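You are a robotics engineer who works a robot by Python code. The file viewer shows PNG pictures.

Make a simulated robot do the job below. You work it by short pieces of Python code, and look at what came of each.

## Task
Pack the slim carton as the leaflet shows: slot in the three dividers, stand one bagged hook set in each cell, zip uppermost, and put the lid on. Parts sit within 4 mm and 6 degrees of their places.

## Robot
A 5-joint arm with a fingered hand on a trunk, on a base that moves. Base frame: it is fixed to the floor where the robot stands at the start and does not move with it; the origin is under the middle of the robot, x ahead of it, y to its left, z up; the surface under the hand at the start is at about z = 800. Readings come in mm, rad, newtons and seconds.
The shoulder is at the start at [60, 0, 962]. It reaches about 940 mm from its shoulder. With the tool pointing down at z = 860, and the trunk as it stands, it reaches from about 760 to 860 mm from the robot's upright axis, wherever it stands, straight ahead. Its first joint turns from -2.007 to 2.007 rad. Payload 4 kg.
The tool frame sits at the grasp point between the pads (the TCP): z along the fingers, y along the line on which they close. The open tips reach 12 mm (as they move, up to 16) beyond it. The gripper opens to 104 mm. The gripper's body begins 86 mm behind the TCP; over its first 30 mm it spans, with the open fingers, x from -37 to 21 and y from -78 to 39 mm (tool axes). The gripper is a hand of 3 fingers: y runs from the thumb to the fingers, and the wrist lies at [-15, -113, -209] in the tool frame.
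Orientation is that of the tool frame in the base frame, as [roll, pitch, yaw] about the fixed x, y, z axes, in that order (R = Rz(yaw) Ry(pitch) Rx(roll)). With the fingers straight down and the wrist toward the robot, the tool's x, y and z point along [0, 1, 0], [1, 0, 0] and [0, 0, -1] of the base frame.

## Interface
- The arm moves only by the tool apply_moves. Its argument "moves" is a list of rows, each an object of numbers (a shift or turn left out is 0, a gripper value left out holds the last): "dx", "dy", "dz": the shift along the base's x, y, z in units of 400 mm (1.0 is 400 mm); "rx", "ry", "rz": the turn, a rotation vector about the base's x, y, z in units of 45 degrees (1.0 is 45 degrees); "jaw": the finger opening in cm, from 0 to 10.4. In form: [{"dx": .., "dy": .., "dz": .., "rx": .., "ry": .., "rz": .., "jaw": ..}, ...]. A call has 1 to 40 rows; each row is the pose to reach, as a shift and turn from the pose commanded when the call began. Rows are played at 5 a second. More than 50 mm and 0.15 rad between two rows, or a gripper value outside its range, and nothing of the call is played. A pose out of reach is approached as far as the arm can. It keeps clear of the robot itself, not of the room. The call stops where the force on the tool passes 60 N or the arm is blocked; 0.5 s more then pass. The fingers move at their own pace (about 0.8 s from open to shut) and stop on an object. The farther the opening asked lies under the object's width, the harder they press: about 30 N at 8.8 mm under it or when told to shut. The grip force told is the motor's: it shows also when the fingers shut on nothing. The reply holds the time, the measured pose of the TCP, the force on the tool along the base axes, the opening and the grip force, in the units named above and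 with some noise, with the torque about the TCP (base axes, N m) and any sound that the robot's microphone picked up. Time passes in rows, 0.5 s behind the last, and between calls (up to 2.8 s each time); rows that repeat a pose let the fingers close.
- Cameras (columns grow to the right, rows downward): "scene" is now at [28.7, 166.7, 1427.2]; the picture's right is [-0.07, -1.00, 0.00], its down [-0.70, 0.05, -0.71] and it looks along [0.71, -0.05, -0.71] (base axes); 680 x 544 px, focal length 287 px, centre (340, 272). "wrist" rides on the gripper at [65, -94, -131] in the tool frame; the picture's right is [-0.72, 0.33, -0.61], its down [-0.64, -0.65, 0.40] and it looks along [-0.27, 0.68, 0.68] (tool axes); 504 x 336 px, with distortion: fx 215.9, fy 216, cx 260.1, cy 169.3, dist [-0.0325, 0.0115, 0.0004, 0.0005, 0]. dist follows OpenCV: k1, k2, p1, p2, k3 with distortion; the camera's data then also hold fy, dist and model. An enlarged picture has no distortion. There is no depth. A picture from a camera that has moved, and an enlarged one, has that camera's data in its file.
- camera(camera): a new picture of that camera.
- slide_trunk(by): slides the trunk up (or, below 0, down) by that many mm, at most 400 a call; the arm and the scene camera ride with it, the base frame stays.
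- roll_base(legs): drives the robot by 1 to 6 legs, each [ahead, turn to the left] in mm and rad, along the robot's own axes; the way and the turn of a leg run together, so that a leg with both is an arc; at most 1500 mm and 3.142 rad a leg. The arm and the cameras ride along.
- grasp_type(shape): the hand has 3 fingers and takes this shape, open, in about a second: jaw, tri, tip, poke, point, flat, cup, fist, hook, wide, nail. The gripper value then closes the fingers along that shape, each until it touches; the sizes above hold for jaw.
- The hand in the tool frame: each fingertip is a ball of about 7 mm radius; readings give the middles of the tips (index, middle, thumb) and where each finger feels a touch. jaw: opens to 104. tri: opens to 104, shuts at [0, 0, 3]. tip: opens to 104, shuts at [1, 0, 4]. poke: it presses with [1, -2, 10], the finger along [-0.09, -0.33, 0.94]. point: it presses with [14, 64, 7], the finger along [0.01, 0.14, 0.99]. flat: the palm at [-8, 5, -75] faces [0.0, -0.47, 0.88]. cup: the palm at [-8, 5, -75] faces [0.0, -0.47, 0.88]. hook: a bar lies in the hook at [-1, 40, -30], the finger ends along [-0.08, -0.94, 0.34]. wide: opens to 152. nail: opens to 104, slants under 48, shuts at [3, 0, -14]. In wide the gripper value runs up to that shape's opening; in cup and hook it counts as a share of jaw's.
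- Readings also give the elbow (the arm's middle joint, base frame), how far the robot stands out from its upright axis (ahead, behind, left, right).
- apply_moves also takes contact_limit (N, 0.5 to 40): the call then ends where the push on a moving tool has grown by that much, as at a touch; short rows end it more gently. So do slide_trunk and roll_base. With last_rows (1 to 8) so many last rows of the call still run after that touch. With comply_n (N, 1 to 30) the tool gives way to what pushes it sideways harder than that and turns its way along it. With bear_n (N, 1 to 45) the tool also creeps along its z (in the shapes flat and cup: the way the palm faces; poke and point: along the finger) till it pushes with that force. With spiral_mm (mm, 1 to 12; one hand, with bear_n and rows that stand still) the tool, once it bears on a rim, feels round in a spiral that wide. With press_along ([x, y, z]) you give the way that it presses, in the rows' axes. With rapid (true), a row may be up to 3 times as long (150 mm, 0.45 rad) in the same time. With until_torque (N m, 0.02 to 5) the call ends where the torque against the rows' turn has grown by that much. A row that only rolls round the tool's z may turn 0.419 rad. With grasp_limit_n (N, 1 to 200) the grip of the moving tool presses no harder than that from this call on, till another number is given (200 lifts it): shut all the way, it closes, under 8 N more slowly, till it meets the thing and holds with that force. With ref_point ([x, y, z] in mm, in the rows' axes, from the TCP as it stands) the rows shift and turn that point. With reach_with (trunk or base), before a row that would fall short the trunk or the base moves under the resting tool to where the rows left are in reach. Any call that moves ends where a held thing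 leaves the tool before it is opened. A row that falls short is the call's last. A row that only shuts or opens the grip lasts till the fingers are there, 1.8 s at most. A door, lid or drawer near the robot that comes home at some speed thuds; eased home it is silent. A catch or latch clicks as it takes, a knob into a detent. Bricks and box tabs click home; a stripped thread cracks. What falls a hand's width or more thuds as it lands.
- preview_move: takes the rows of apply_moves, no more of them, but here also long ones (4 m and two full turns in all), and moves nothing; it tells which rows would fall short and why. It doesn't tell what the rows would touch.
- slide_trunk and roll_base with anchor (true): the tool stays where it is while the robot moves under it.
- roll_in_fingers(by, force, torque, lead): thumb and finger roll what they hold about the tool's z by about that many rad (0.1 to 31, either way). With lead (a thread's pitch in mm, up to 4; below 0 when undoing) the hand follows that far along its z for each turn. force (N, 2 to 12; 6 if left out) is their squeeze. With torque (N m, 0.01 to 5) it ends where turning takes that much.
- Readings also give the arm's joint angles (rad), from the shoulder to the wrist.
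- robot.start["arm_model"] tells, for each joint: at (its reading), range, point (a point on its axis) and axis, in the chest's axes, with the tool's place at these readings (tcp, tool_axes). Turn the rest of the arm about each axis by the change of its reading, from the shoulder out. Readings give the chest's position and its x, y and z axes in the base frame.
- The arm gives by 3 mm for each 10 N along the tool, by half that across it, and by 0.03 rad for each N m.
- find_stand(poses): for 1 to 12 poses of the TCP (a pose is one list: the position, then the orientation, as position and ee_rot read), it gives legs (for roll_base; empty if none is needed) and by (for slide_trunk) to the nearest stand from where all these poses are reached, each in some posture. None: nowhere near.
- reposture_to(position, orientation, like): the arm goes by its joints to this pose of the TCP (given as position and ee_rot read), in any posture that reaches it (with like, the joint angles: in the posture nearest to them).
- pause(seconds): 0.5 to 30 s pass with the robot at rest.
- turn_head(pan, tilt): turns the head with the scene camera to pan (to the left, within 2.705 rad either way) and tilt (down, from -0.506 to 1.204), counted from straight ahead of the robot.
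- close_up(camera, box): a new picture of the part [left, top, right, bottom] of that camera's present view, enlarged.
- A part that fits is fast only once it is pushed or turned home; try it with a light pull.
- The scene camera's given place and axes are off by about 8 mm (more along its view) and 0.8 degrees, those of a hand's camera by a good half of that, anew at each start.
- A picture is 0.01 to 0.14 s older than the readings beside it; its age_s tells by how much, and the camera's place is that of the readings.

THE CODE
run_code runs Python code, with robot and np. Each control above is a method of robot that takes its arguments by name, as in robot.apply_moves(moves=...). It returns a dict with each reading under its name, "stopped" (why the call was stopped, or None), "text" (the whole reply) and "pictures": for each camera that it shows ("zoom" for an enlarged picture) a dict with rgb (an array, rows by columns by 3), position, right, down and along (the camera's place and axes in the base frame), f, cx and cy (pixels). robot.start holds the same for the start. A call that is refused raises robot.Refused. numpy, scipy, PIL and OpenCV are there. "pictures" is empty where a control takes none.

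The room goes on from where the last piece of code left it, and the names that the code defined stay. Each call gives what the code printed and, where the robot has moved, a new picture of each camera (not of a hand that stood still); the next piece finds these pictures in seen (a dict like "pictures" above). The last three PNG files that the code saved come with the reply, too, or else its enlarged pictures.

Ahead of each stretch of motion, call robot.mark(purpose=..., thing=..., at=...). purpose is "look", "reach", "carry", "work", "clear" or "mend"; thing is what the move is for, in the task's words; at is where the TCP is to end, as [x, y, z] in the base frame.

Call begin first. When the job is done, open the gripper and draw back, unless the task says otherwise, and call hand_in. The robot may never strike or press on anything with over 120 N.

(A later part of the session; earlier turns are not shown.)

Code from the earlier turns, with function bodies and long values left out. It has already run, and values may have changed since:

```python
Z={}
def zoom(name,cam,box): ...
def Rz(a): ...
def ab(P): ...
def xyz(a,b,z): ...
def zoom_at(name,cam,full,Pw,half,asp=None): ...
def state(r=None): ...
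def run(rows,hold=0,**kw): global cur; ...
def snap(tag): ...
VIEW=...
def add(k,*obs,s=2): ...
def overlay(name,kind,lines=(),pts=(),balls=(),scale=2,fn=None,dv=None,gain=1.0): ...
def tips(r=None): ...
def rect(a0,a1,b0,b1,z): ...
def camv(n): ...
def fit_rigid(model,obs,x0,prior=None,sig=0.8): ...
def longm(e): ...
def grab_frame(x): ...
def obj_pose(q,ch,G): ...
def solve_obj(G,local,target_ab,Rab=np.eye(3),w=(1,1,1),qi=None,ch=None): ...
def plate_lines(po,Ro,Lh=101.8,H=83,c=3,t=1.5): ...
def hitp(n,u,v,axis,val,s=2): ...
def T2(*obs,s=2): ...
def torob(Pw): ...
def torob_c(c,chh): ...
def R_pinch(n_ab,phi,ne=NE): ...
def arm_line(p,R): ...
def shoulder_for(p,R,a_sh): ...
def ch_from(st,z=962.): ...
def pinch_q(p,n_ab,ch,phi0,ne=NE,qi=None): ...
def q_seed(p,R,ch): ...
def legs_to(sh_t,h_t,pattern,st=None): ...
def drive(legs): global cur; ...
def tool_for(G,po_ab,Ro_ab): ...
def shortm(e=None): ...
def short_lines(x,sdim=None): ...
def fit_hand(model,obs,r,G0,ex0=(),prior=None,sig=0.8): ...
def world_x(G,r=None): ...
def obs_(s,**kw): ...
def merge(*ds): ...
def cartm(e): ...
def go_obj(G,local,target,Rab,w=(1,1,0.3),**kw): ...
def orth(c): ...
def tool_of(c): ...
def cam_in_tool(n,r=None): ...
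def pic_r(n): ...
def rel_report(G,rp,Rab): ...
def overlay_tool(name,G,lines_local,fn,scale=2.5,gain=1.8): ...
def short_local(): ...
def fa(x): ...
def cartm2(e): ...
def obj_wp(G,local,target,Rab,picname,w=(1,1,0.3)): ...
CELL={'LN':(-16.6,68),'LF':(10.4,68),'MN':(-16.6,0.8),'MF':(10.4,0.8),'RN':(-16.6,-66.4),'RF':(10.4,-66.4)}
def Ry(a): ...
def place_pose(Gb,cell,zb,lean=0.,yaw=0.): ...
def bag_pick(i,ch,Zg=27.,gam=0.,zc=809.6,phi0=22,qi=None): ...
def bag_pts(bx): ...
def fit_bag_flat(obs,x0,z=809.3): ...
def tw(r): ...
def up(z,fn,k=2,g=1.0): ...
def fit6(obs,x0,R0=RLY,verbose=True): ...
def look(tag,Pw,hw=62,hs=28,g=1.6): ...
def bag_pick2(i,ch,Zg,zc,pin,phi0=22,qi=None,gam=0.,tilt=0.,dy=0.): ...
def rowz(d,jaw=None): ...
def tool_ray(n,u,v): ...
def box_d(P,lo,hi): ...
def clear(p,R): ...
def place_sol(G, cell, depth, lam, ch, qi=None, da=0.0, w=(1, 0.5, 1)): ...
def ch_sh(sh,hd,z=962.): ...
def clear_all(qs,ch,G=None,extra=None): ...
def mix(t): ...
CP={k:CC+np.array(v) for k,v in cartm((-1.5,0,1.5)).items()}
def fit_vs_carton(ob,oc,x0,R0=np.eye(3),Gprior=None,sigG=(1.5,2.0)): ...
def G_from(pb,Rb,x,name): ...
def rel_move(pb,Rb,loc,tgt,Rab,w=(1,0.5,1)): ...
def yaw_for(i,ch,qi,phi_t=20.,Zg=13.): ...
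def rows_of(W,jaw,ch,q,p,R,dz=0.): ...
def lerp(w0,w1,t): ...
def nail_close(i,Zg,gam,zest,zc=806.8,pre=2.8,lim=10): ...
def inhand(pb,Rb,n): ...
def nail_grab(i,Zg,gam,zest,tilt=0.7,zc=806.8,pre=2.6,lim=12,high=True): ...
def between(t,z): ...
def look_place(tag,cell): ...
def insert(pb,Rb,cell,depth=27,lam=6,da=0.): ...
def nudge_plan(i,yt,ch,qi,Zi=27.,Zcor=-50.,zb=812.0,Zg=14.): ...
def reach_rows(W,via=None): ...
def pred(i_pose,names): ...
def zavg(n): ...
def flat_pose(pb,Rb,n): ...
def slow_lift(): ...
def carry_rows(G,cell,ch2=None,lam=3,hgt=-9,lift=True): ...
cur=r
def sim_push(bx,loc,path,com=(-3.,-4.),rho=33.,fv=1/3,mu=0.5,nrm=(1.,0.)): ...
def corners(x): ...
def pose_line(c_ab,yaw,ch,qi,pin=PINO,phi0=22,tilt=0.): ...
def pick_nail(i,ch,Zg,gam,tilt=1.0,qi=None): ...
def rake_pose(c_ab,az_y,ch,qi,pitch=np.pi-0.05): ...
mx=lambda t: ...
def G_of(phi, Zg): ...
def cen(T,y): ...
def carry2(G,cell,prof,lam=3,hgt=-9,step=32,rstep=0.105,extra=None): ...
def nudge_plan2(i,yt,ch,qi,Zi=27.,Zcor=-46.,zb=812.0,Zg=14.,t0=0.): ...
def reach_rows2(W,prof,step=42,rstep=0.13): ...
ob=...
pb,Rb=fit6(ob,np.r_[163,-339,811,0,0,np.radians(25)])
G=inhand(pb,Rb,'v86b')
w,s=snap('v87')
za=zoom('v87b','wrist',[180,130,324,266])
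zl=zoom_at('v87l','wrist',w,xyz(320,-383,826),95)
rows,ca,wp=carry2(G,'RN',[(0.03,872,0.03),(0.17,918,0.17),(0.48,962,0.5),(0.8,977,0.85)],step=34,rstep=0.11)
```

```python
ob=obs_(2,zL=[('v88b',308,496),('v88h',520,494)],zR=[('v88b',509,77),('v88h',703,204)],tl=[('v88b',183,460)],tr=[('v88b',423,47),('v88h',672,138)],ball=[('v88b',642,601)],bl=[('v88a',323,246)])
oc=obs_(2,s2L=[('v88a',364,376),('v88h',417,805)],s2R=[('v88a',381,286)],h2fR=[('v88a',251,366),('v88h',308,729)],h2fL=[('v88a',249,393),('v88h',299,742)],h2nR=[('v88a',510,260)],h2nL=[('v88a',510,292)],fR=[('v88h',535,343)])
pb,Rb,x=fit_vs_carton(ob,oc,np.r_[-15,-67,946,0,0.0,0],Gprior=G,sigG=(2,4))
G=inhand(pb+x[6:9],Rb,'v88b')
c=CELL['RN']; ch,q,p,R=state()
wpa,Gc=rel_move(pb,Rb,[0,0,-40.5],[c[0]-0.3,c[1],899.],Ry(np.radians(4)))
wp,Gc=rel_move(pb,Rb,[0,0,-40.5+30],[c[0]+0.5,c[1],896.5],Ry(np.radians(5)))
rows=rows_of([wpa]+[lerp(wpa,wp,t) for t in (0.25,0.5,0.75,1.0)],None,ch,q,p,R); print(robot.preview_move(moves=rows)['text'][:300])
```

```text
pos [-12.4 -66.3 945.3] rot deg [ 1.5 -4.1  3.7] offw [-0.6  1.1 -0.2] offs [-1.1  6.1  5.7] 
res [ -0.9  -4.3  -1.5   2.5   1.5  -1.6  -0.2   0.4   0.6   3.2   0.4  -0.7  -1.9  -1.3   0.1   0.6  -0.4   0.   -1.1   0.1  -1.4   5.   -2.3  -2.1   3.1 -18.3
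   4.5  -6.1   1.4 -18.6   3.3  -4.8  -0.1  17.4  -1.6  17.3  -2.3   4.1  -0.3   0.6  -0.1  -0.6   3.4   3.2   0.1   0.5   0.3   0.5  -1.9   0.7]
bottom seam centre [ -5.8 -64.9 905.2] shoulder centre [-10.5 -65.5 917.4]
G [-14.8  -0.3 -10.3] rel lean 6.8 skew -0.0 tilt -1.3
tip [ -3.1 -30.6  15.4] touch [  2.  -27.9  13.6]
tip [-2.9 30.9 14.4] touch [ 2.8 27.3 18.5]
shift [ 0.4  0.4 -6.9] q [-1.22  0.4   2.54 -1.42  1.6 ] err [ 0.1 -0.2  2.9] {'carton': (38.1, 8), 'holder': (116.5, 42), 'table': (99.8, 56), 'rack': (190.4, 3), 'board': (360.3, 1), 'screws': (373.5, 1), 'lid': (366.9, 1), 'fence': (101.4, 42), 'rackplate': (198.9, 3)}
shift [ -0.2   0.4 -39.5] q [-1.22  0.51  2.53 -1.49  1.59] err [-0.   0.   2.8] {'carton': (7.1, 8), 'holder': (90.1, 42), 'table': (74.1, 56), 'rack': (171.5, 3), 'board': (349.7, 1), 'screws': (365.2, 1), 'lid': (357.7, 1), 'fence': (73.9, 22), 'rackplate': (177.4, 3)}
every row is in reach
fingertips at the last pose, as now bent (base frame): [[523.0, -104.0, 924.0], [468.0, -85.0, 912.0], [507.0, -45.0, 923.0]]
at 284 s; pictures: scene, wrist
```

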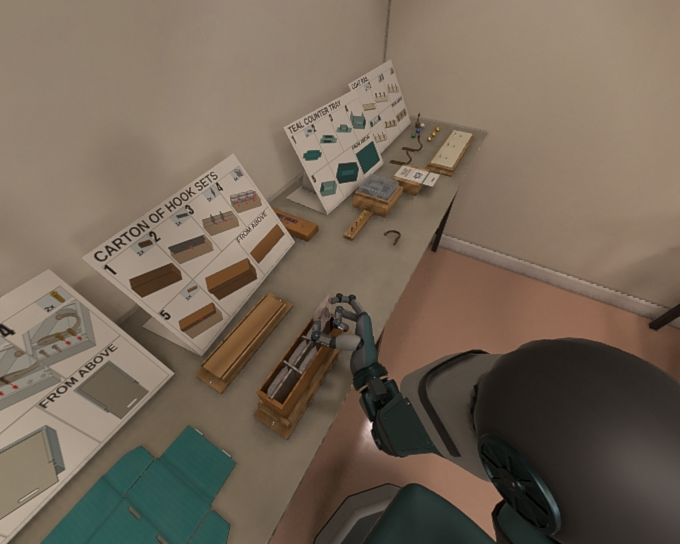

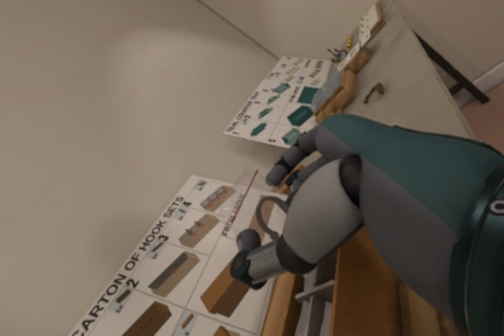

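```python
def hp(n,pts,z=895.): return [hitp(n,u,v,2,z).round(1)[:2].tolist() for u,v in pts]
print('v88a',hp('v88a',[(251,366),(249,393),(510,260),(510,292),(364,376),(381,286)]))
print('v81a',hp('v81a',[(404,351),(402,380),(736,273),(737,311),(550,385),(559,277)]))
print('v81h',hp('v81h',[(478,779),(469,791),(722,899),(712,912),(579,864),(617,816)]))
print('v84h h2',hp('v84h',[(659,433),(652,443),(838,491),(832,501),(731,481),(756,451)]))
print('v84h h1',hp('v84h',[(492,658),(483,669),(655,768),(647,779),(554,736),(584,703)]))
zh=zoom_at('v88d','scene',Z['v88s'],xyz(-3,20,893),40); up(zh,'/tmp/b.png',2,1.7); VIEW['v88d']='88s'
```

```text
v88a [[17.3, -28.8], [16.6, -25.8], [-25.3, -36.4], [-25.7, -33.2], [-4.5, -26.6], [-5.1, -35.8]]
v81a [[17.3, -31.7], [17.0, -28.8], [-26.1, -32.1], [-26.1, -29.0], [-4.8, -25.8], [-5.0, -35.4]]
v81h [[20.0, -31.4], [20.0, -28.8], [-24.1, -31.7], [-23.9, -29.0], [-1.8, -26.2], [-2.5, -36.4]]
v84h h2 [[19.4, -28.0], [19.3, -25.1], [-23.7, -35.7], [-23.9, -32.9], [-1.5, -26.0], [-2.4, -35.0]]
v84h h1 [[20.1, 33.9], [20.3, 36.8], [-23.9, 36.6], [-23.8, 39.3], [-1.6, 41.3], [-2.9, 32.4]]
at 284 s; pictures: b.png
```

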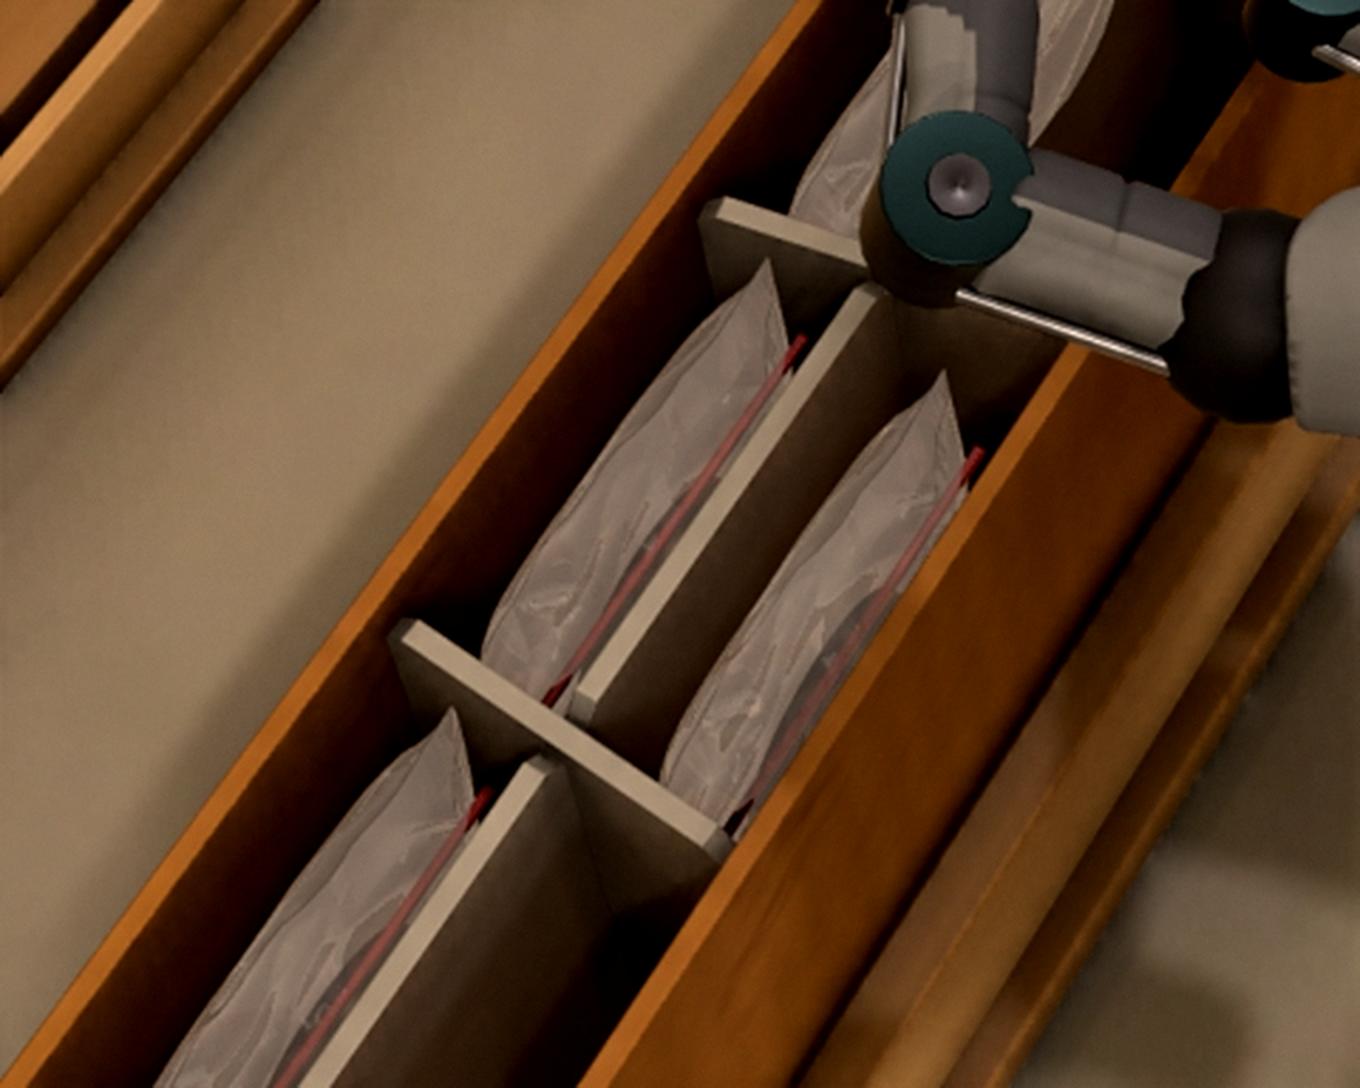

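```python
for nm,pt in dict(B3tr=(832,257),B2tr=(682,466),B4tr=(776,525),B1tr=(512,706),B1tl=(341,968)).items(): print(nm,hitp('v84h',*pt,2,891.5).round(1))
for nm,pt in dict(B3zR=(846,300),B2zR=(697,509),B4zR=(793,568),B1zR=(529,750),B1zL=(375,975),B2zL=(564,703)).items(): print(nm,hitp('v84h',*pt,2,883).round(1))
for nm,pt in dict(fR=(810,176),fL=(240,948)).items(): print(nm,hitp('v84h',*pt,2,896.5).round(1))
print('v88a B2 tr',hitp('v88a',305,403,2,891.5).round(1),'B4 tr',hitp('v88a',462,409,2,891.5).round(1),'B3 tl',hitp('v88a',311,340,2,891.5).round(1))
print('v81a B2 tr',hitp('v81a',471,426,2,891.5).round(1),'B4 tr',hitp('v81a',677,415,2,891.5).round(1))
zb=zoom_at('v88e','wrist',Z['v88w'],xyz(-3,-35,895),32); up(zb,'/tmp/c.png',2,1.8); VIEW['v88e']='88w'
zh=zoom_at('v88f','scene',Z['v88s'],xyz(5,-35,893),20); up(zh,'/tmp/b.png',2,1.8); VIEW['v88f']='88s'
```

```text
B3tr [ 11.2 -88.9 891.5]
B2tr [ 11.5 -25.1 891.5]
B4tr [-15.  -23.3 891.5]
B1tr [ 11.3  39.4 891.5]
B1tl [  8.6  99.7 891.5]
B3zR [  5.1 -84.6 883. ]
B2zR [  5.7 -21.1 883. ]
B4zR [-21.1 -19.7 883. ]
B1zR [  5.6  43.1 883. ]
B1zL [  5.  96. 883.]
B2zL [  5.2  31.  883. ]
fR [  26.3 -103.4  896.5]
fL [ 26.6 107.4 896.5]
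v88a B2 tr [ 10.4 -25.9 891.5] B4 tr [-16.2 -24.3 891.5] B3 tl [ 11.4 -32.8 891.5]
v81a B2 tr [ 10.  -25.3 891.5] B4 tr [-16.2 -23.6 891.5]
at 284 s; pictures: c.png, b.png
```

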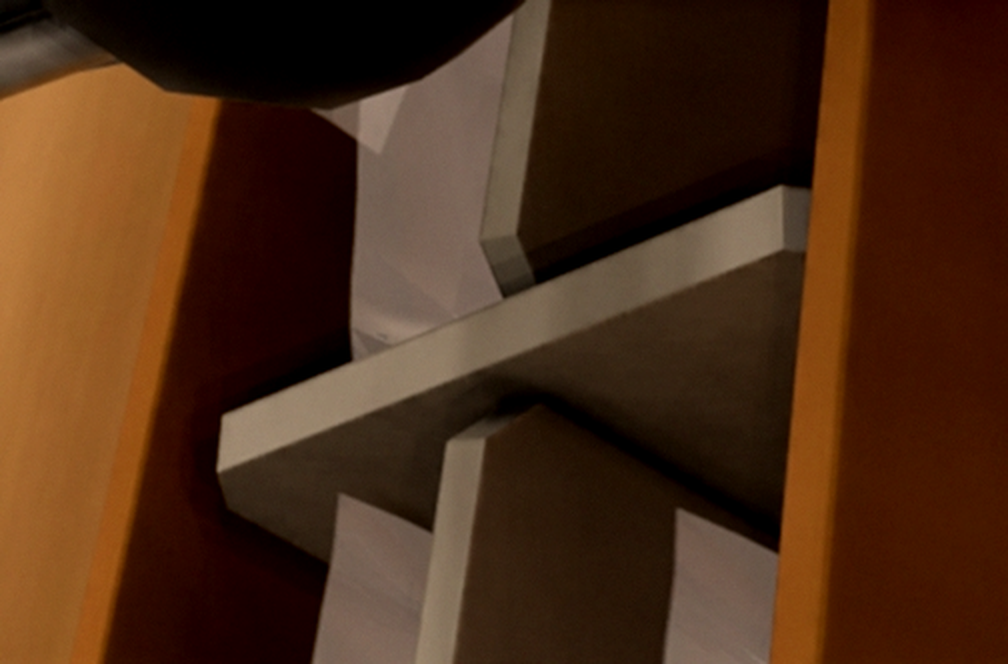

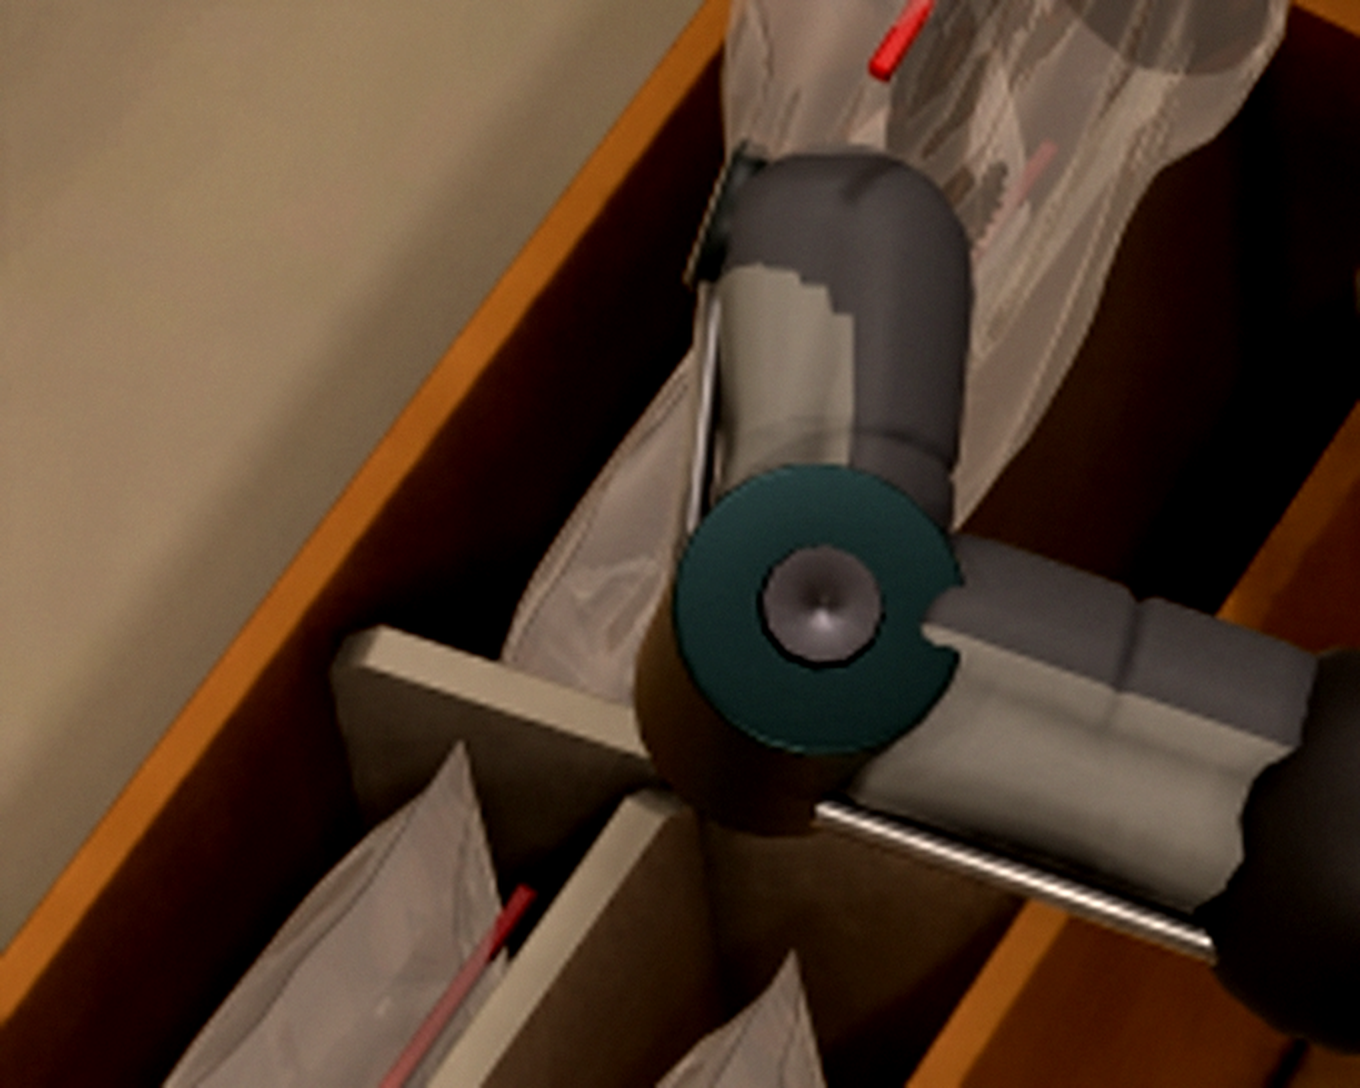

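```python
CP0={k:v.copy() for k,v in CP.items()}
def set_h(k,yaw,db=0.):
    c=np.array([-3.3,{1:34.2,2:-32.6}[k],895.])
    for s_ in ('fL','fR','nL','nR'): CP[f'h{k}{s_}']=c+[0,db,0]+Rz(np.radians(yaw))@(CP0[f'h{k}{s_}']-c)
set_h(2,10.2)
pb,Rb,x=fit_vs_carton(ob,oc,np.r_[-15,-67,946,0,0.0,0],Gprior=G,sigG=(2,4))
G=inhand(pb+x[6:9],Rb,'v88b')
wpa,Gc=rel_move(pb,Rb,[0,0,-40.5],[c[0]-0.3,c[1],899.],Ry(np.radians(4)))
wp,Gc=rel_move(pb,Rb,[0,0,-40.5+30],[c[0]+0.5,c[1],896.5],Ry(np.radians(5)))
print(ab(state()[2]).round(1),ab(np.array(pic_r('v88b')['position'])).round(1))
```

```text
pos [-13.  -66.1 946. ] rot deg [ 1.4 -4.2  3.8] offw [-0.1  1.  -0.8] offs [ 1.9  1.6 -1.2] 
res [-0.8 -3.3  1.2 -0.2  1.  -1.2  0.7 -0.4  0.5  4.2 -0.2 -0.4 -0.8 -1.6  0.1  1.3 -0.4  0.5 -0.3  1.3  0.3 -0.4 -1.7 -0.8  0.7 -0.1 -0.1 -0.7  0.3 -0.4  0.3
  1.2  0.2 -0.3  0.6 -1.5 -1.5  2.3 -0.   0.6 -0.4  1.1  0.9 -0.7 -0.   0.1  0.  -0.  -0.   0. ]
bottom seam centre [ -6.3 -64.7 905.9] shoulder centre [-11.  -65.3 918. ]
G [-14.8  -0.5 -10.3] rel lean 6.7 skew -0.1 tilt -1.4
tip [ -3.1 -30.8  15.3] touch [  2.  -28.1  13.5]
tip [-2.7 30.8 14.4] touch [ 2.9 27.1 18.5]
shift [ 0.9  0.1 -7.6] q [-1.22  0.4   2.54 -1.41  1.6 ] err [ 0.1 -0.3  3. ] {'carton': (37.4, 8), 'holder': (115.7, 42), 'table': (99.4, 56), 'rack': (189.6, 3), 'board': (359.6, 1), 'screws': (372.8, 1), 'lid': (366.1, 1), 'fence': (100.7, 42), 'rackplate': (198.1, 3)}
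shift [  0.3   0.1 -40.2] q [-1.22  0.51  2.52 -1.49  1.59] err [-0.   0.   2.9] {'carton': (6.2, 8), 'holder': (89.3, 42), 'table': (73.6, 56), 'rack': (170.7, 3), 'board': (349.1, 1), 'screws': (364.6, 1), 'lid': (357.0, 1), 'fence': (73.1, 22), 'rackplate': (176.6, 3)}
[ -6.8 -65.1 961.9] [ -5.7 -65.7 961.6]
at 284 s; pictures: none, as the robot has not moved
```

```python
ch,q,p,R=state()
wpa,Gc=rel_move(pb,Rb,[0,0,-40.5],[c[0]-0.3,-66.9,899.],Ry(np.radians(4)))
wp,Gc=rel_move(pb,Rb,[0,0,-40.5+30],[c[0]+0.5,-66.9,896.5],Ry(np.radians(5)))
WP5=wp
eb=xyz(0,1,0)-xyz(0,0,0)
W=[wpa]+[lerp(wpa,wp,t) for t in (0.25,0.5,0.75,1.0)]+[(wp[0]+eb*d,*wp[1:]) for d in (1.4,2.8,4.0)]
robot.mark(purpose='carry',thing='bagged hook set',at=list(map(float,wp[0])))
r=run(rows_of(W,None,ch,q,p,R),contact_limit=2.5); print(cur['fingertips'],cur.get('touch'))
look_place('89','RN')
```

```text
shift [ 0.9 -0.4 -7.6] q [-1.22  0.4   2.54 -1.41  1.6 ] err [ 0.1 -0.3  3. ] {'carton': (37.4, 8), 'holder': (115.7, 42), 'table': (99.3, 56), 'rack': (189.5, 3), 'board': (359.2, 1), 'screws': (372.4, 1), 'lid': (365.8, 1), 'fence': (100.7, 42), 'rackplate': (198.1, 3)}
shift [  0.3  -0.4 -40.2] q [-1.22  0.51  2.52 -1.49  1.59] err [-0.   0.   2.9] {'carton': (6.2, 8), 'holder': (89.3, 42), 'table': (73.6, 56), 'rack': (170.7, 3), 'board': (348.6, 1), 'screws': (364.2, 1), 'lid': (356.6, 1), 'fence': (73.1, 22), 'rackplate': (176.6, 3)}
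t 287.0 stop None abz [ -5.7 -62.4 920.8] F [0.1 0.3 0.1] T [-0.02, 0.0, 0.03] open 53.2 grip 10.2 q [-1.227  0.518  2.527 -1.499  1.588] cz 971.6
    touch: [[-0.9, 27.2, -6.0], -, [3.6, -27.2, -6.7]]
[[0.8, 30.3, -10.8], [-8.5, -2.7, -59.7], [-0.1, -31.2, -12.1]] [[-0.9, 27.2, -6.0], None, [3.6, -27.2, -6.7]]
at 287 s; pictures: scene, wrist, c.png, b.png, a.png
```

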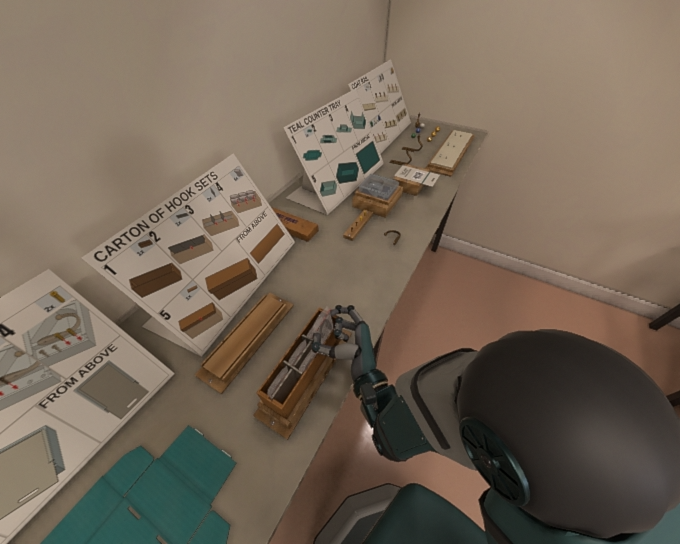

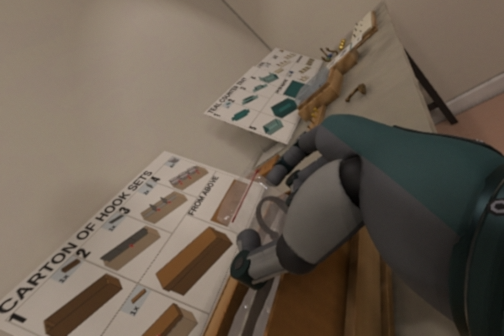

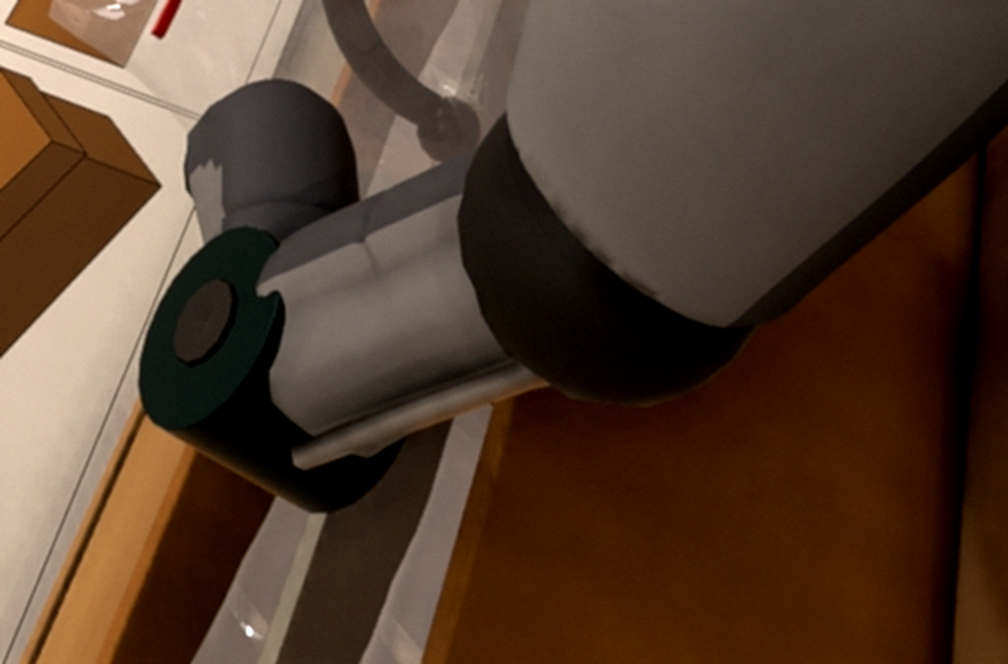

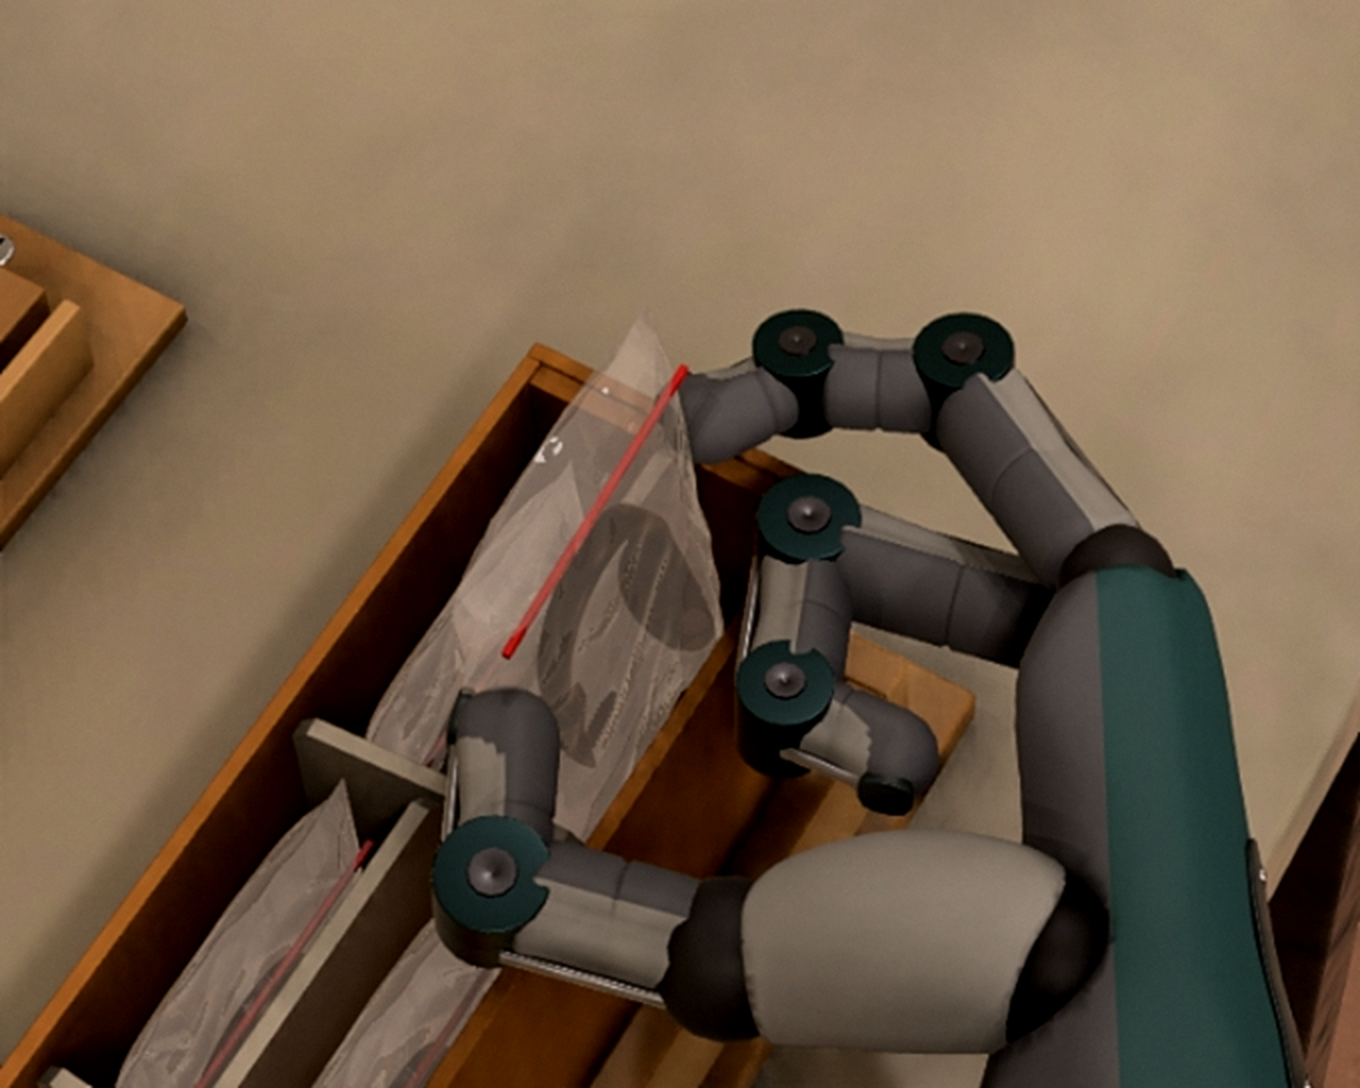

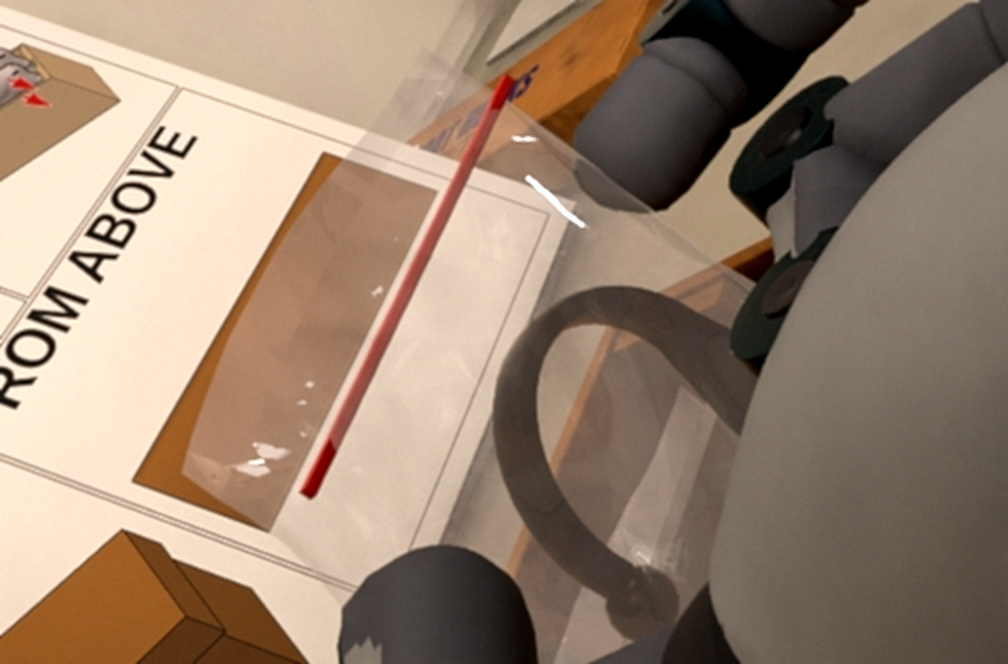

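```python
zh=zoom_at('v89f','scene',Z['v89s'],xyz(5,-35,893),20); up(zh,'/tmp/b.png',2,1.8); VIEW['v89f']='89s'
print(hp('v88f',[(380,626),(357,660),(643,716),(640,795)]))
print(hp('v89h',[(315,717),(306,730),(444,775),(417,805)]), hitp('v89h',573,460,2,891.5).round(1), hitp('v89h',535,343,2,896.5).round(1))
```

```text
[[19.7, -28.0], [19.6, -25.3], [1.3, -30.9], [-1.6, -26.2]]
[[19.9, -30.2], [19.9, -27.7], [-2.5, -31.6], [-1.7, -25.5]] [ 11.3 -90.1 891.5] [  26.6 -103.5  896.5]
at 287 s; pictures: b.png
```

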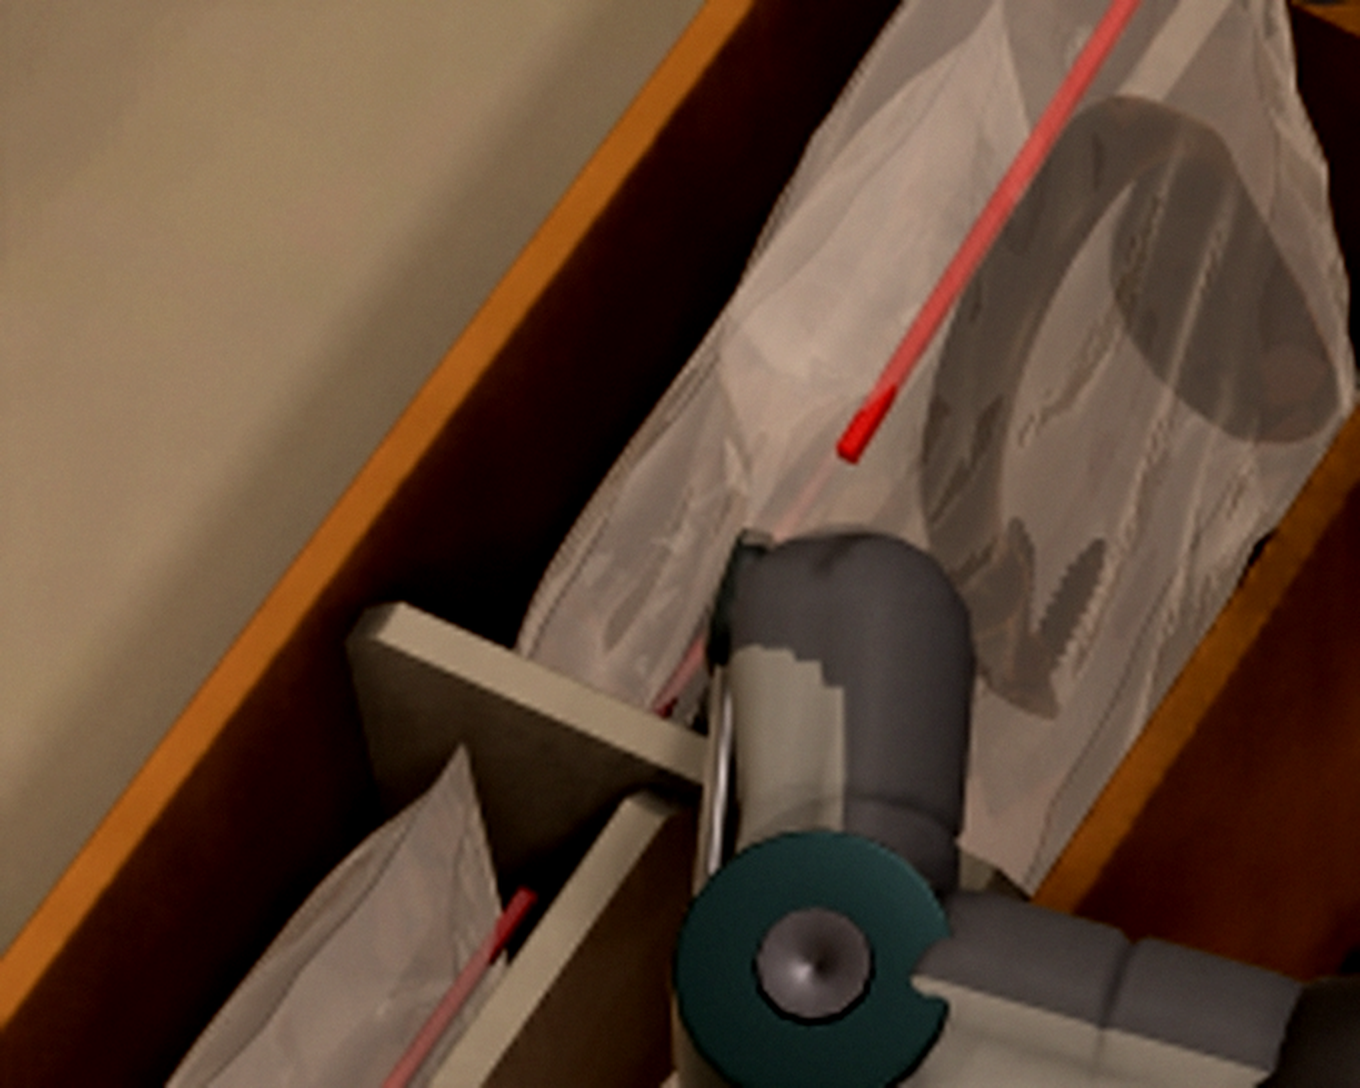

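```python
robot.mark(purpose='mend',thing='short divider',at=list(map(float,np.array(cur['position'])+eb*1.3)))
def sh(d): v=xyz(*d)-xyz(0,0,0); return {'dx':float(v[0]/400),'dy':float(v[1]/400),'dz':float(v[2]/400)}
r=run([sh((0,0.7,0)),sh((0,1.3,0))]); print(cur['fingertips'],cur.get('touch'))
w,s=snap('v90'); zh=zoom_at('v90f','scene',s,xyz(5,-35,893),20); up(zh,'/tmp/b.png',2,1.8); VIEW['v90f']='90s'
```

```text
t 287.6 stop None abz [ -4.5 -61.1 922.8] F [ 0.2 -0.  -0.7] T [0.01, 0.02, 0.01] open 53.2 grip 9.6 q [-1.23   0.515  2.529 -1.497  1.588] cz 971.6
    touch: [[-0.7, 26.5, -5.7], -, [2.8, -26.3, -6.4]]
[[0.8, 30.3, -10.8], [-8.5, -2.7, -59.7], [-0.1, -31.2, -12.1]] [[-0.7, 26.5, -5.7], None, [2.8, -26.3, -6.4]]
at 288 s; pictures: scene, wrist, b.png
```

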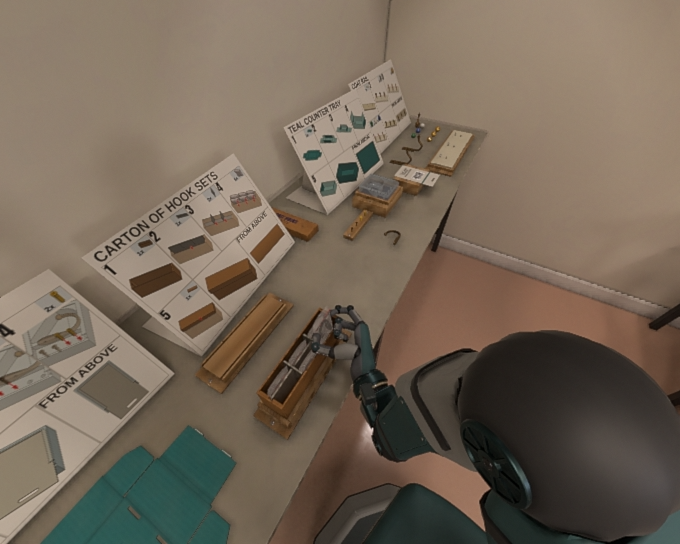

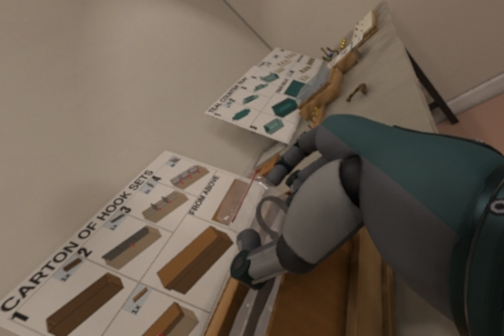

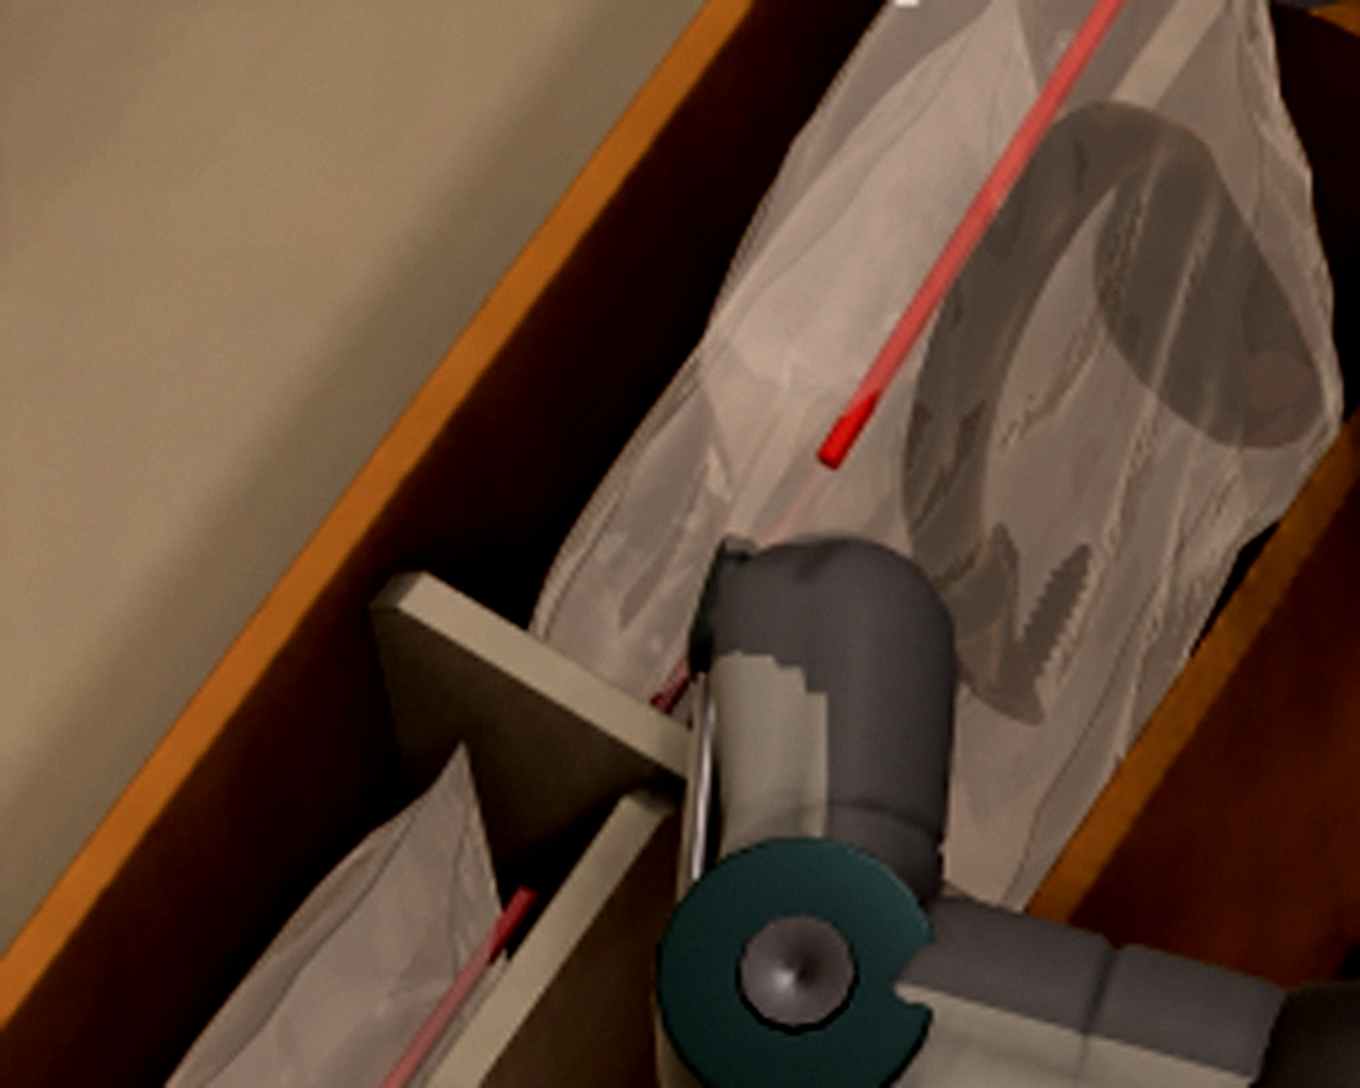

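```python
A_=hp('v90f',[(423,571),(400,607),(686,725),(686,780),(640,795)]); print(A_)
print('yaw',np.degrees(np.arctan2(A_[0][1]-A_[2][1],A_[0][0]-A_[2][0])).round(1),np.degrees(np.arctan2(A_[1][1]-A_[3][1],A_[1][0]-A_[3][0])).round(1))
zh=zoom_at('v90h','scene',s,xyz(0,-72,900),26); up(zh,'/tmp/b.png',2,1.8); VIEW['v90h']='90s'
```

```text
[[19.7, -32.8], [19.5, -29.9], [-1.2, -31.9], [-3.3, -28.6], [-1.4, -26.3]]
yaw -2.5 -3.3
at 288 s; pictures: b.png
```

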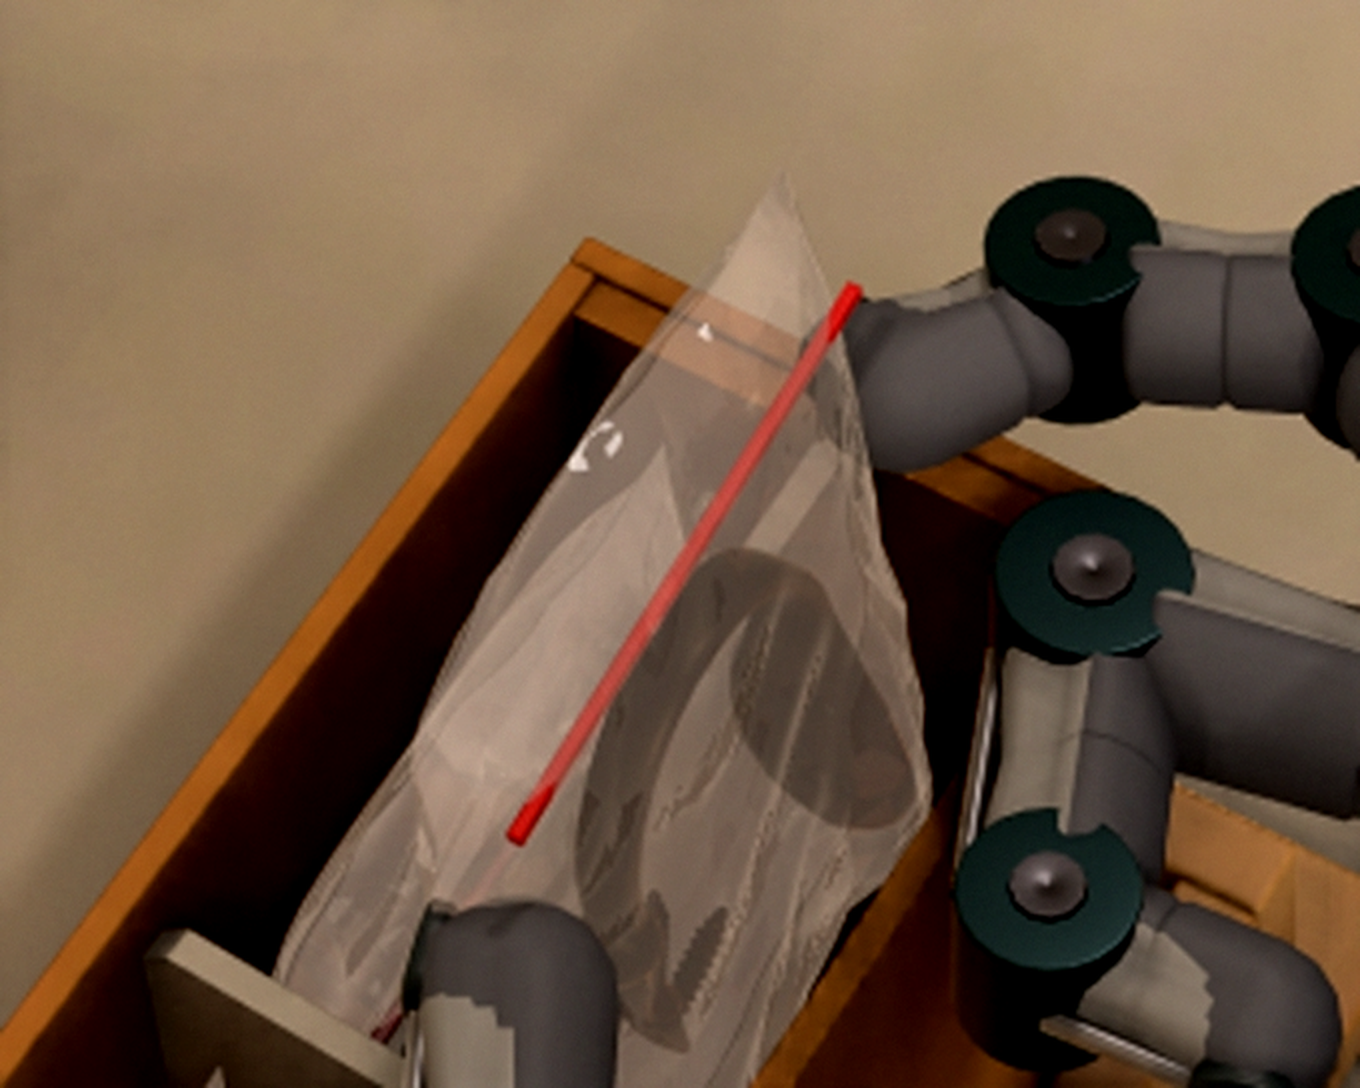

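```python
print('B3 tr',hitp('v90h',666,443,2,891.5).round(1),'fR',hitp('v90h',587,236,2,896.5).round(1))
robot.mark(purpose='carry',thing='bagged hook set',at=list(map(float,np.array(cur['position'])-eb*5.4)))
r=run([sh((-0.3,-2.5,-0.5)),sh((-0.8,-5.4,-1.0))],contact_limit=2.5); print(cur['fingertips'],cur.get('touch'))
robot.mark(purpose='clear',thing='bagged hook set',at=list(map(float,cur['position'])))
r=run([{'jaw':5.8},{'jaw':6.6},{'jaw':6.6}],grasp_limit_n=10); print(r.get('sound'),[l for l in r['text'].split('\n') if 'sound' in l or 'thud' in l])
w,s=snap('v91'); VIEW['v91s']='91s'; VIEW['v91w']='91w'
zh=zoom_at('v91h','scene',s,xyz(-3,-55,900),34); up(zh,'/tmp/b.png',2,1.8); VIEW['v91h']='91s'
```

```text
B3 tr [ 11.7 -92.2 891.5] fR [  26.7 -103.9  896.5]
t 288.8 stop None abz [ -4.6 -65.2 921.3] F [-0.3 -0.   0.1] T [-0.02, 0.01, 0.0] open 53.4 grip 10.2 q [-1.223  0.518  2.522 -1.496  1.588] cz 971.6
    touch: [[-1.4, 25.8, -5.7], -, [1.7, -27.7, -5.8]]
[[0.8, 30.3, -10.8], [-8.5, -2.7, -59.7], [-1.0, -32.3, -10.4]] [[-1.4, 25.8, -5.7], None, [1.7, -27.7, -5.8]]
t 290.4 stop None abz [ -4.6 -65.1 921.3] F [-1.1  0.7 -0.3] T [-0.01, -0.03, -0.04] open 65.7 grip 0.1 q [-1.223  0.518  2.522 -1.496  1.588] cz 971.6
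    mean force: [0.1, 0.12, 0.09]
None []
at 290 s; pictures: scene, wrist, b.png
```

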